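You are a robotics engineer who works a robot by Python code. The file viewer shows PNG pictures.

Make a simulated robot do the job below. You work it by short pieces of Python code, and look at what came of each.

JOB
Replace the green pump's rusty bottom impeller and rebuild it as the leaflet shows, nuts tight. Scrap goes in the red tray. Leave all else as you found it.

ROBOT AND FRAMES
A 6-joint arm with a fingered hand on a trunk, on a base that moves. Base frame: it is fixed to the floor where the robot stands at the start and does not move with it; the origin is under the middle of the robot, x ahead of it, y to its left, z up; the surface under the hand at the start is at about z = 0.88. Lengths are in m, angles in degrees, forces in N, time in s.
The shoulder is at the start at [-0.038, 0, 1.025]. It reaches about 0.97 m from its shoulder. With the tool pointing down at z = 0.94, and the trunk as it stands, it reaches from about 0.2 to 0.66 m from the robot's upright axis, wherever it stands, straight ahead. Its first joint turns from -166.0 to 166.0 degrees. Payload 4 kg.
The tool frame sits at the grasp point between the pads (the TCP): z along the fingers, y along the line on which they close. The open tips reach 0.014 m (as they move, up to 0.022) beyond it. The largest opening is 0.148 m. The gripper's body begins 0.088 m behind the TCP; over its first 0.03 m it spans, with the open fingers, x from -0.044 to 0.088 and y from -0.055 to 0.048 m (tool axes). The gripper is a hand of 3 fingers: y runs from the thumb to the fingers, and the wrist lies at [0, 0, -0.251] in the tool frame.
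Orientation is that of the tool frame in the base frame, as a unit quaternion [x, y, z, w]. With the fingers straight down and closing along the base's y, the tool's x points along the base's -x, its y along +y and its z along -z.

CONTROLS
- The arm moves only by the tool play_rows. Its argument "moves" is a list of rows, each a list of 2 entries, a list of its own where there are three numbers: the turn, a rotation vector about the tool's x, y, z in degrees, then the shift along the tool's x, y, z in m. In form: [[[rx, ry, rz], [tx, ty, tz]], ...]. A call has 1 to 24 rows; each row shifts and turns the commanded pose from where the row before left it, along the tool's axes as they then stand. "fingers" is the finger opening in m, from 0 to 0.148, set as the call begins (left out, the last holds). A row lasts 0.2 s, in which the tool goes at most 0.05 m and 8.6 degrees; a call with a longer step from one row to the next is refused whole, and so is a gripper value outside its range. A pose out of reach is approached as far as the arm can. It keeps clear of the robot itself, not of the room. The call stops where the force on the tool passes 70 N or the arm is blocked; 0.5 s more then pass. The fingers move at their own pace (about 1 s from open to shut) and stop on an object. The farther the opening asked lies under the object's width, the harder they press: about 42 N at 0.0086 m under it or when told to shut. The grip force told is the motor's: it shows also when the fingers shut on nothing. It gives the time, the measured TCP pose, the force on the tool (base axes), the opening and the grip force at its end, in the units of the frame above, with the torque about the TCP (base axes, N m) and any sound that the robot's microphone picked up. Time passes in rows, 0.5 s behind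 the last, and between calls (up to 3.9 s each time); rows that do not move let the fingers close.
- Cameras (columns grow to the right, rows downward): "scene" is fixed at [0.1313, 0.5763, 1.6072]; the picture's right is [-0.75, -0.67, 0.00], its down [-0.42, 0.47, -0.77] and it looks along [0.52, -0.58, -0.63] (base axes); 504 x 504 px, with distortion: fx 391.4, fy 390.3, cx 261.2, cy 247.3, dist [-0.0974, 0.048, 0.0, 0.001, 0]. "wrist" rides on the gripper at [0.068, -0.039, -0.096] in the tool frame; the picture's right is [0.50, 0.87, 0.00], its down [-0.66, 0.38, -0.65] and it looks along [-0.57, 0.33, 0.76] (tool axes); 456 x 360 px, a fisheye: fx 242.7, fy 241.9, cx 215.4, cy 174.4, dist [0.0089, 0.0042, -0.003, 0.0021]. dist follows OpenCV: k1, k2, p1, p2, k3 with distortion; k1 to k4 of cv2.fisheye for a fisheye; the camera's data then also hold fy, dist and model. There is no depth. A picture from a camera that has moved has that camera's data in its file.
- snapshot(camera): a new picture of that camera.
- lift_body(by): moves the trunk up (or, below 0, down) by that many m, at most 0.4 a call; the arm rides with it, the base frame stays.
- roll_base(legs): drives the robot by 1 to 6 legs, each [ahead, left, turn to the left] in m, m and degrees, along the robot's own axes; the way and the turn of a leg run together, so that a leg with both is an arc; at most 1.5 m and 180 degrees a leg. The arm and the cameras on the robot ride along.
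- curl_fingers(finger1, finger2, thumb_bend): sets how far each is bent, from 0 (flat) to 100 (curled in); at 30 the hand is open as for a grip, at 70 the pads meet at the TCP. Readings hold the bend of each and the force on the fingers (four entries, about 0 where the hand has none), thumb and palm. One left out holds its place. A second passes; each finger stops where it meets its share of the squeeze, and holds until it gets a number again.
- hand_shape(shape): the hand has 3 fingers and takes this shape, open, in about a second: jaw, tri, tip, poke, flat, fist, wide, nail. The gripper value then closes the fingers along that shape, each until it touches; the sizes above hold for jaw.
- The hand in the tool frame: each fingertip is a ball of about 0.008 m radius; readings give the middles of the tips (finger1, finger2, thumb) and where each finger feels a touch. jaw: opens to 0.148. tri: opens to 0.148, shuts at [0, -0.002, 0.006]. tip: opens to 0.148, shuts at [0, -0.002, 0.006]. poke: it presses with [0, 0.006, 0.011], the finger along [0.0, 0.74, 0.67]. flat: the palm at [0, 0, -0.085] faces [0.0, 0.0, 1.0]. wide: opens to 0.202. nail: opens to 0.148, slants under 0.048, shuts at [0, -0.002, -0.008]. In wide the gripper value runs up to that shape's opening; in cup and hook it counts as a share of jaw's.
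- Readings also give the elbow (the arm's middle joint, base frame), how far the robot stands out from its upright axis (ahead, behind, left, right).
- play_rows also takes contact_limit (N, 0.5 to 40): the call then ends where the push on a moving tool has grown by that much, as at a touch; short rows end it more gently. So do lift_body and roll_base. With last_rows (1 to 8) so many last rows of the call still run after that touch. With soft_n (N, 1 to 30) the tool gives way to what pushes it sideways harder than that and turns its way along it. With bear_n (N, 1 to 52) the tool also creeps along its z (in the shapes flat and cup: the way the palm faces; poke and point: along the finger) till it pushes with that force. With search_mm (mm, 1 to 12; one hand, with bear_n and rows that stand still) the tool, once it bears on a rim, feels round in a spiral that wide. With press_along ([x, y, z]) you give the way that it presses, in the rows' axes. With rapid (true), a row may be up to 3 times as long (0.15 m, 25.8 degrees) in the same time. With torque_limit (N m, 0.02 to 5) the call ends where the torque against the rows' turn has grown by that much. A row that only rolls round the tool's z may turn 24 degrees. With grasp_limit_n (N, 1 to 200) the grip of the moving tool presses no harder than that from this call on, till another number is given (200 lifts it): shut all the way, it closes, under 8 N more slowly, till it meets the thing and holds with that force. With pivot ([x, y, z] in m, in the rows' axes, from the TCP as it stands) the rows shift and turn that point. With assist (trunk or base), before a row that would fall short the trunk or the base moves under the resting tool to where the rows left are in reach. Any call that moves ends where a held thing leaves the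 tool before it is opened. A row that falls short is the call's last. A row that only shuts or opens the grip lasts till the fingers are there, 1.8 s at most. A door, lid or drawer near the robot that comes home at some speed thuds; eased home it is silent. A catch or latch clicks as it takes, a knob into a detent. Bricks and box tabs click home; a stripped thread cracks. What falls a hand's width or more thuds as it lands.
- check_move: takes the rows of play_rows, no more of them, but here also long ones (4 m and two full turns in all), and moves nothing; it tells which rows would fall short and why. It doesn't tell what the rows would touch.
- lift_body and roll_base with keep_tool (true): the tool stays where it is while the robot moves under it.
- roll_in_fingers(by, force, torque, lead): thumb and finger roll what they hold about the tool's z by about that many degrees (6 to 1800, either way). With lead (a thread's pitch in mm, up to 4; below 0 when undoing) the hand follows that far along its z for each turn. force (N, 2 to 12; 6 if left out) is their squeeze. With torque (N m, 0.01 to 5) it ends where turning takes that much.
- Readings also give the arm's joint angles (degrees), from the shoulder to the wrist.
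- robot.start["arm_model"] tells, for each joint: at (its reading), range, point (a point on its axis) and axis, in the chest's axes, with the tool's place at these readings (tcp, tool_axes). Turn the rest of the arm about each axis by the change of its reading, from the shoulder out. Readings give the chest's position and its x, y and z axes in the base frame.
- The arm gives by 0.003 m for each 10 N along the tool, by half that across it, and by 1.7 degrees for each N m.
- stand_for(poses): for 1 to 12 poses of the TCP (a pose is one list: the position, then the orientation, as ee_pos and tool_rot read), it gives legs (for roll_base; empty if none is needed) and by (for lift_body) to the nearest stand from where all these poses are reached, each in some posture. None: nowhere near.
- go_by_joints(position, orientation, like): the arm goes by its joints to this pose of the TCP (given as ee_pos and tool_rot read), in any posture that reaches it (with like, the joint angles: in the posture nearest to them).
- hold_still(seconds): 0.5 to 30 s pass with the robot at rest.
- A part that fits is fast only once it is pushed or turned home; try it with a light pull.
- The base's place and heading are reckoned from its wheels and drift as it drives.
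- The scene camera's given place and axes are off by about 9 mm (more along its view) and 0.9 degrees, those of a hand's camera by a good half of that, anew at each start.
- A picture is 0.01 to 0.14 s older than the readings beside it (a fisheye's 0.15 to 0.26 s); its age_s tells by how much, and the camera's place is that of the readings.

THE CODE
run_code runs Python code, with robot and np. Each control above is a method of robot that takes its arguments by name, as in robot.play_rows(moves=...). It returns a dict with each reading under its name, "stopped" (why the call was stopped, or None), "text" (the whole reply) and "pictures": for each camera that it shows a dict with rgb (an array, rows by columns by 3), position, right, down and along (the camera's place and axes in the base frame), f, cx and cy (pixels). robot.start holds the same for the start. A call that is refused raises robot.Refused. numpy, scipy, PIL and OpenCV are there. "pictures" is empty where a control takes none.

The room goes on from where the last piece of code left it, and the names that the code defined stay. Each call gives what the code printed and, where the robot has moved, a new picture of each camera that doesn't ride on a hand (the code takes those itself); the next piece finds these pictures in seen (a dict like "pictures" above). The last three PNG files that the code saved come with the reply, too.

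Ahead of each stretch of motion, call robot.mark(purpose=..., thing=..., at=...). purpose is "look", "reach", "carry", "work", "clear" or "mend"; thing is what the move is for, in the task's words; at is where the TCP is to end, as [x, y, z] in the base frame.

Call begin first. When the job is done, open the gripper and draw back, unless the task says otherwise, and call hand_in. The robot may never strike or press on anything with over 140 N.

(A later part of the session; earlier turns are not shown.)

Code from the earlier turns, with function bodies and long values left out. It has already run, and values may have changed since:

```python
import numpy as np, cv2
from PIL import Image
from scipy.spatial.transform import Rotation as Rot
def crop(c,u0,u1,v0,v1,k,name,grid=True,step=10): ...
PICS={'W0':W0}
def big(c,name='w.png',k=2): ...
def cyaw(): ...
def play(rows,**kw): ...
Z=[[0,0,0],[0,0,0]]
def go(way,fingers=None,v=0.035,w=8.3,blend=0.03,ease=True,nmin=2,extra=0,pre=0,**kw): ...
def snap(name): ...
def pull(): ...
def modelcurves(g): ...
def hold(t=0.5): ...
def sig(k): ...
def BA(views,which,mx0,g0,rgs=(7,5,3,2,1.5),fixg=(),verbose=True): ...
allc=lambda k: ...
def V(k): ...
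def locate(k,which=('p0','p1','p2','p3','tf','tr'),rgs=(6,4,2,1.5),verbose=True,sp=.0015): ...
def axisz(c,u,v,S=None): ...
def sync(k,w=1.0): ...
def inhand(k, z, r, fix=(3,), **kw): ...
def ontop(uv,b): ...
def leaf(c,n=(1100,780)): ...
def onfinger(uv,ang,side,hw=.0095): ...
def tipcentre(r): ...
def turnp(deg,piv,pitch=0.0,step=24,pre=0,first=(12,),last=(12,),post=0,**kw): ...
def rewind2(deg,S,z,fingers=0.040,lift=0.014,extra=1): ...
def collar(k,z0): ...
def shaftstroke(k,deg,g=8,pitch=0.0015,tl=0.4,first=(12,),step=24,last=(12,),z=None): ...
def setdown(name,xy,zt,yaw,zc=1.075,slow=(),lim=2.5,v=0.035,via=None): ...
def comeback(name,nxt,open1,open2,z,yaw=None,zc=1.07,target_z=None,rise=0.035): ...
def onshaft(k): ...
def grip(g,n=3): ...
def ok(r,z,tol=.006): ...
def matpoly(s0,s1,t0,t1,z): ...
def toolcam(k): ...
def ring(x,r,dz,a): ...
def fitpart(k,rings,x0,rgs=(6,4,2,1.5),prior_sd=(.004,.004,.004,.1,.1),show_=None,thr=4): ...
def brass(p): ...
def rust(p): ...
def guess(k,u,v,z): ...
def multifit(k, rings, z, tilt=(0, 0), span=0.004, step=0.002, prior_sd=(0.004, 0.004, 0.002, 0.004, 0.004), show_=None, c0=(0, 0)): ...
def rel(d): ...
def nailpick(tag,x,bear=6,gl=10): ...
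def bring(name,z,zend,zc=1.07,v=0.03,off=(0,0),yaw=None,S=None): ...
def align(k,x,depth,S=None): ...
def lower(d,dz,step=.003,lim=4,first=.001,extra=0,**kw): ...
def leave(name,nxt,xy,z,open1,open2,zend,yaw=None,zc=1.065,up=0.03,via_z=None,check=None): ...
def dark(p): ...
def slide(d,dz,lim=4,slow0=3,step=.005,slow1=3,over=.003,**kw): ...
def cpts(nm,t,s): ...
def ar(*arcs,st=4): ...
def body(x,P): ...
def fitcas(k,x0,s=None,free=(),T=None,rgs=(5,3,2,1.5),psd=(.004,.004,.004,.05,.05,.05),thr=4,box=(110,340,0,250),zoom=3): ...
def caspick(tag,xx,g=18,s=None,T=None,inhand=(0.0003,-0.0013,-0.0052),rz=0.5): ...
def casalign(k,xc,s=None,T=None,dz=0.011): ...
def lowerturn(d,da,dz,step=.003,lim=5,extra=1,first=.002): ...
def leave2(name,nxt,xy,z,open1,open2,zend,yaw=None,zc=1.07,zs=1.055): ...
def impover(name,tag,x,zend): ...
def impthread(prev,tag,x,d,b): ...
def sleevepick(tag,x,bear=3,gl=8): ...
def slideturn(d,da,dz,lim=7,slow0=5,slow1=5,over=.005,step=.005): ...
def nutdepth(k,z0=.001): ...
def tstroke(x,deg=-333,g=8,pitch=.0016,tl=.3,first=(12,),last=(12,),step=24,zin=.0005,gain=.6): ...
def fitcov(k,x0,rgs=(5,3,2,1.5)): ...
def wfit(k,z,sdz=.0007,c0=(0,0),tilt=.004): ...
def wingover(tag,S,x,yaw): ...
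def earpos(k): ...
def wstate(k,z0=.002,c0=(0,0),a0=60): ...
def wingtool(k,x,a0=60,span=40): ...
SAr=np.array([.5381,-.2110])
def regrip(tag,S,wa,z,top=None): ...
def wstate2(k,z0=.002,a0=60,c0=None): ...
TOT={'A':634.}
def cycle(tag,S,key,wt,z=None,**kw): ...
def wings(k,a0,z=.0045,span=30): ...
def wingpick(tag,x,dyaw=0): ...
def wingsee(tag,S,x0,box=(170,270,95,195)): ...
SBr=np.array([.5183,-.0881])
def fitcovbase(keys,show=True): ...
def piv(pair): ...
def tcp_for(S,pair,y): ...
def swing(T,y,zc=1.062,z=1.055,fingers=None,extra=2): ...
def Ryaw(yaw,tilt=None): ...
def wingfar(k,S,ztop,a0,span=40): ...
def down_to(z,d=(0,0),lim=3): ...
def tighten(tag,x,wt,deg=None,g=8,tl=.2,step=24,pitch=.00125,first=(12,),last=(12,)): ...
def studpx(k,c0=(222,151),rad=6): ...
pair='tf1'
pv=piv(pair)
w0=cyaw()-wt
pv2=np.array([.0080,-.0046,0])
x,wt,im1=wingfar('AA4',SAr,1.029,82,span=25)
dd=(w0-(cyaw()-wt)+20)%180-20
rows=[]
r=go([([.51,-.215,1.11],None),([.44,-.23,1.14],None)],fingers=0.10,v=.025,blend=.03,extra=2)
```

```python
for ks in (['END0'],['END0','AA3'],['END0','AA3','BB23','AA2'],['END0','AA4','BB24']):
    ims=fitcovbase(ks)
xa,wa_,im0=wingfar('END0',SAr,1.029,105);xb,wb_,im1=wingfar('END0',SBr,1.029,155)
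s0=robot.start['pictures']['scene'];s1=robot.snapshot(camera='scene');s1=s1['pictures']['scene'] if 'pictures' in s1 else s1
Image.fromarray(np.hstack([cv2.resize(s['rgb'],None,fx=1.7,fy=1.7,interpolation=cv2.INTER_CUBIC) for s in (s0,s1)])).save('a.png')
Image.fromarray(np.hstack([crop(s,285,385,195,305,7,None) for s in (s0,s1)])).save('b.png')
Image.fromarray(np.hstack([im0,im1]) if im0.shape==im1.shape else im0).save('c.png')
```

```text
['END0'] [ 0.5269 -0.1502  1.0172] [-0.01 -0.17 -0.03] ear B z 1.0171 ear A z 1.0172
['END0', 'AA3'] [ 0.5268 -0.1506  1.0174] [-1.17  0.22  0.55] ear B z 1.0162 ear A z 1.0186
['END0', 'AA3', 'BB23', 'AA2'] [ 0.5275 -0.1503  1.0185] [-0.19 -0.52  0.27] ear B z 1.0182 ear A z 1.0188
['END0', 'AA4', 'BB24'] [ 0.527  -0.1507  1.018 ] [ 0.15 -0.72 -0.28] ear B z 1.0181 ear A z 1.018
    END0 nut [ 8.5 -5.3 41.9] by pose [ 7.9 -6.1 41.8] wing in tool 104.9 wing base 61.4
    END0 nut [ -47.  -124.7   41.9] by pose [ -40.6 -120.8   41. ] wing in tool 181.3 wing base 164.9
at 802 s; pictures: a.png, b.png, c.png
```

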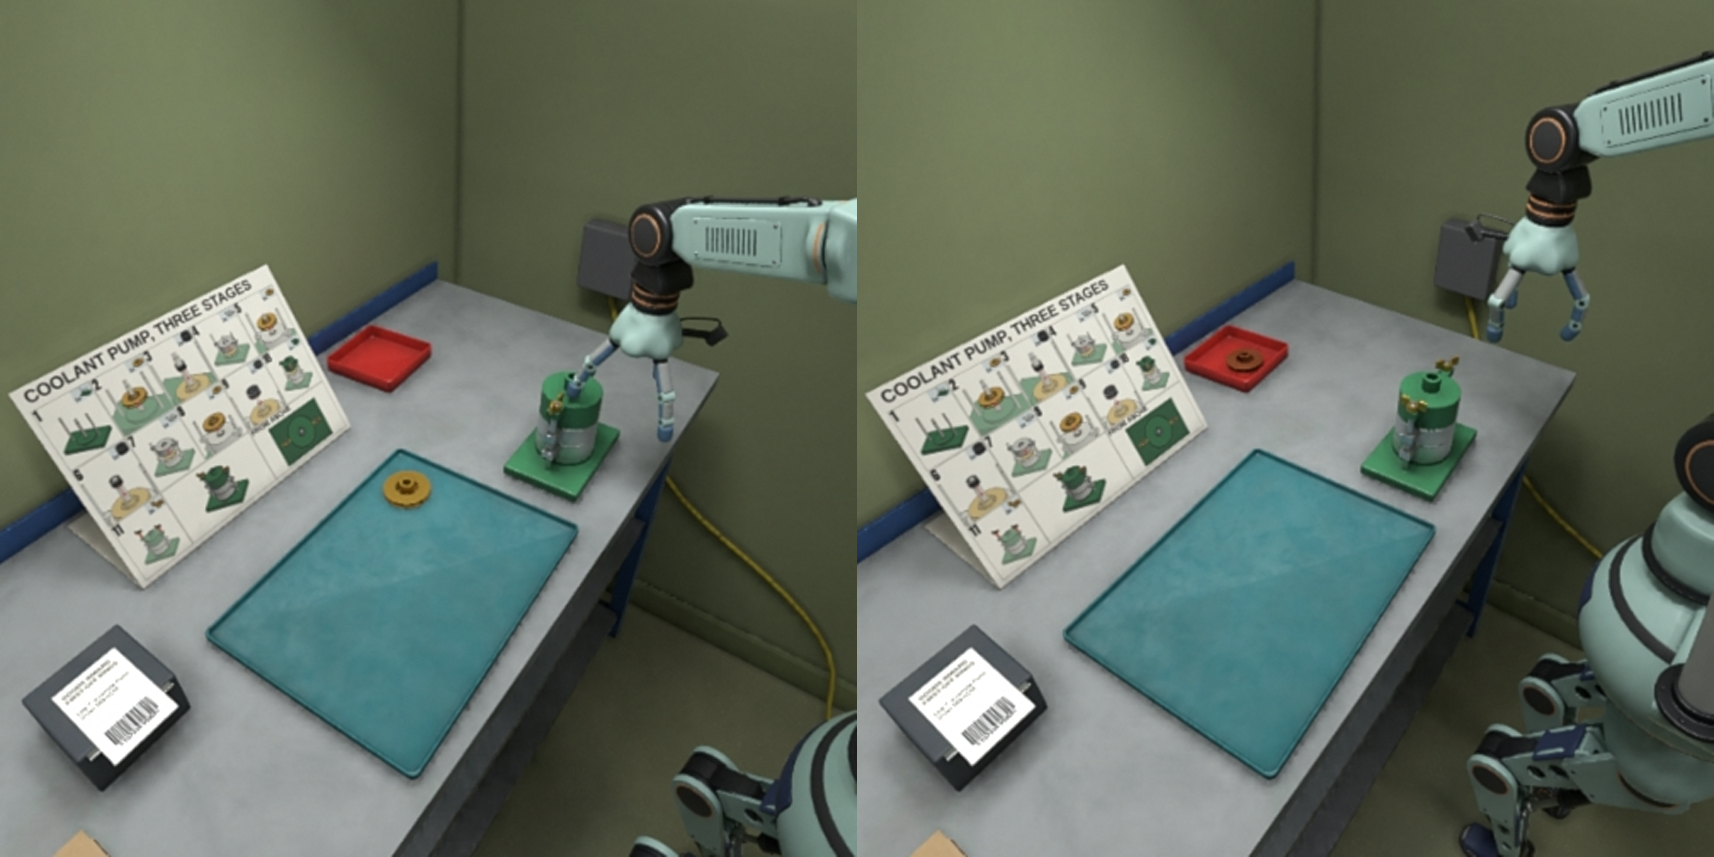

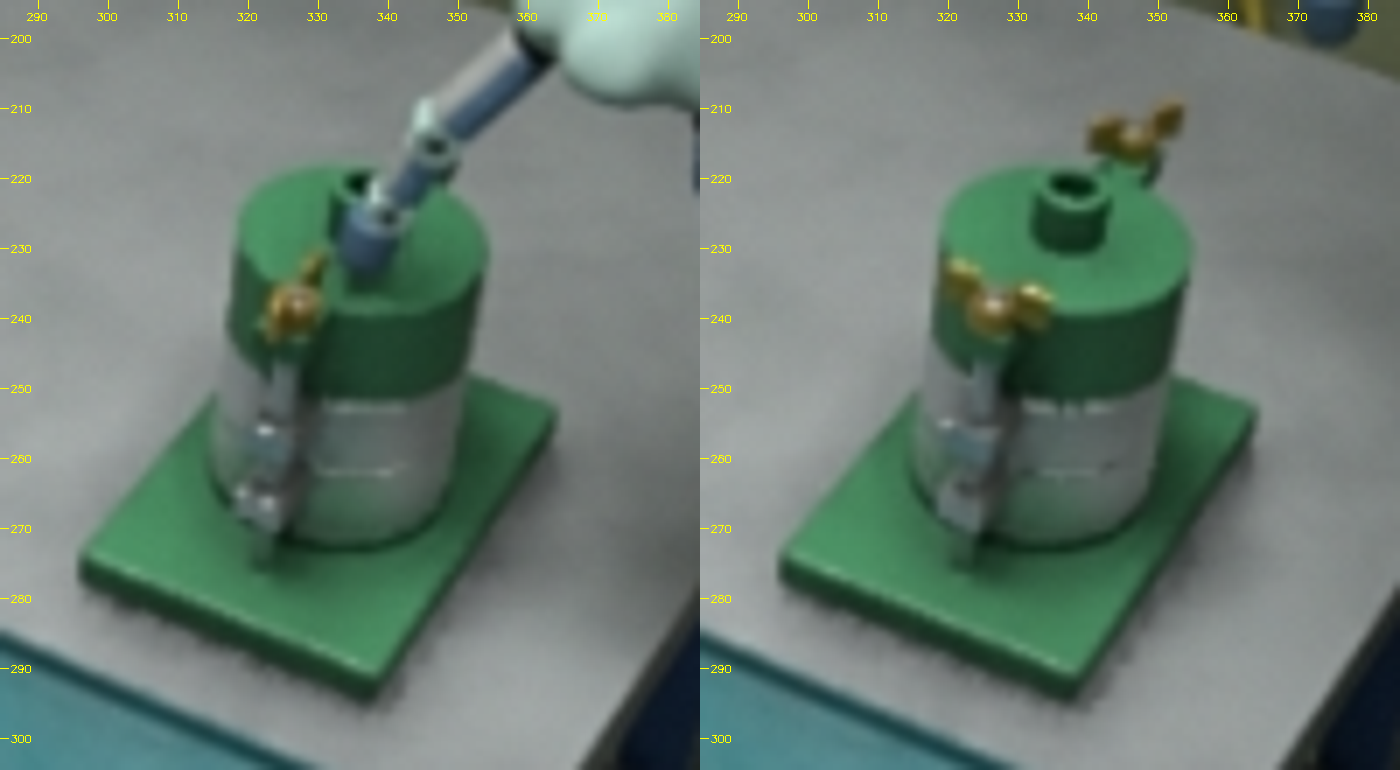

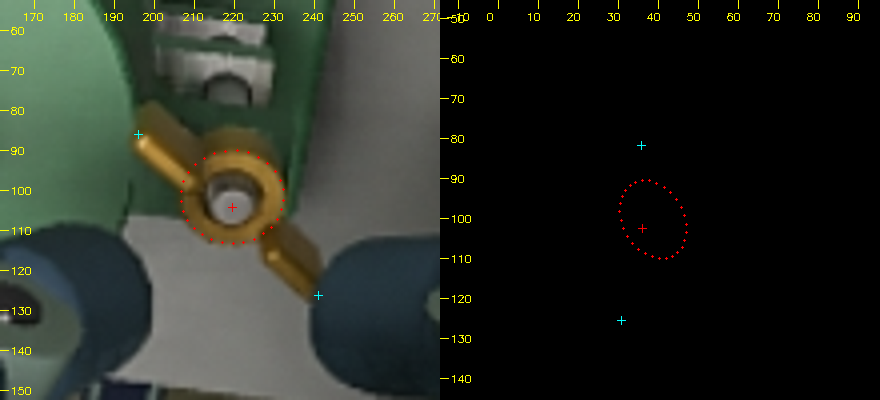

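Request:
hand_in()

```text
Handed in.
```

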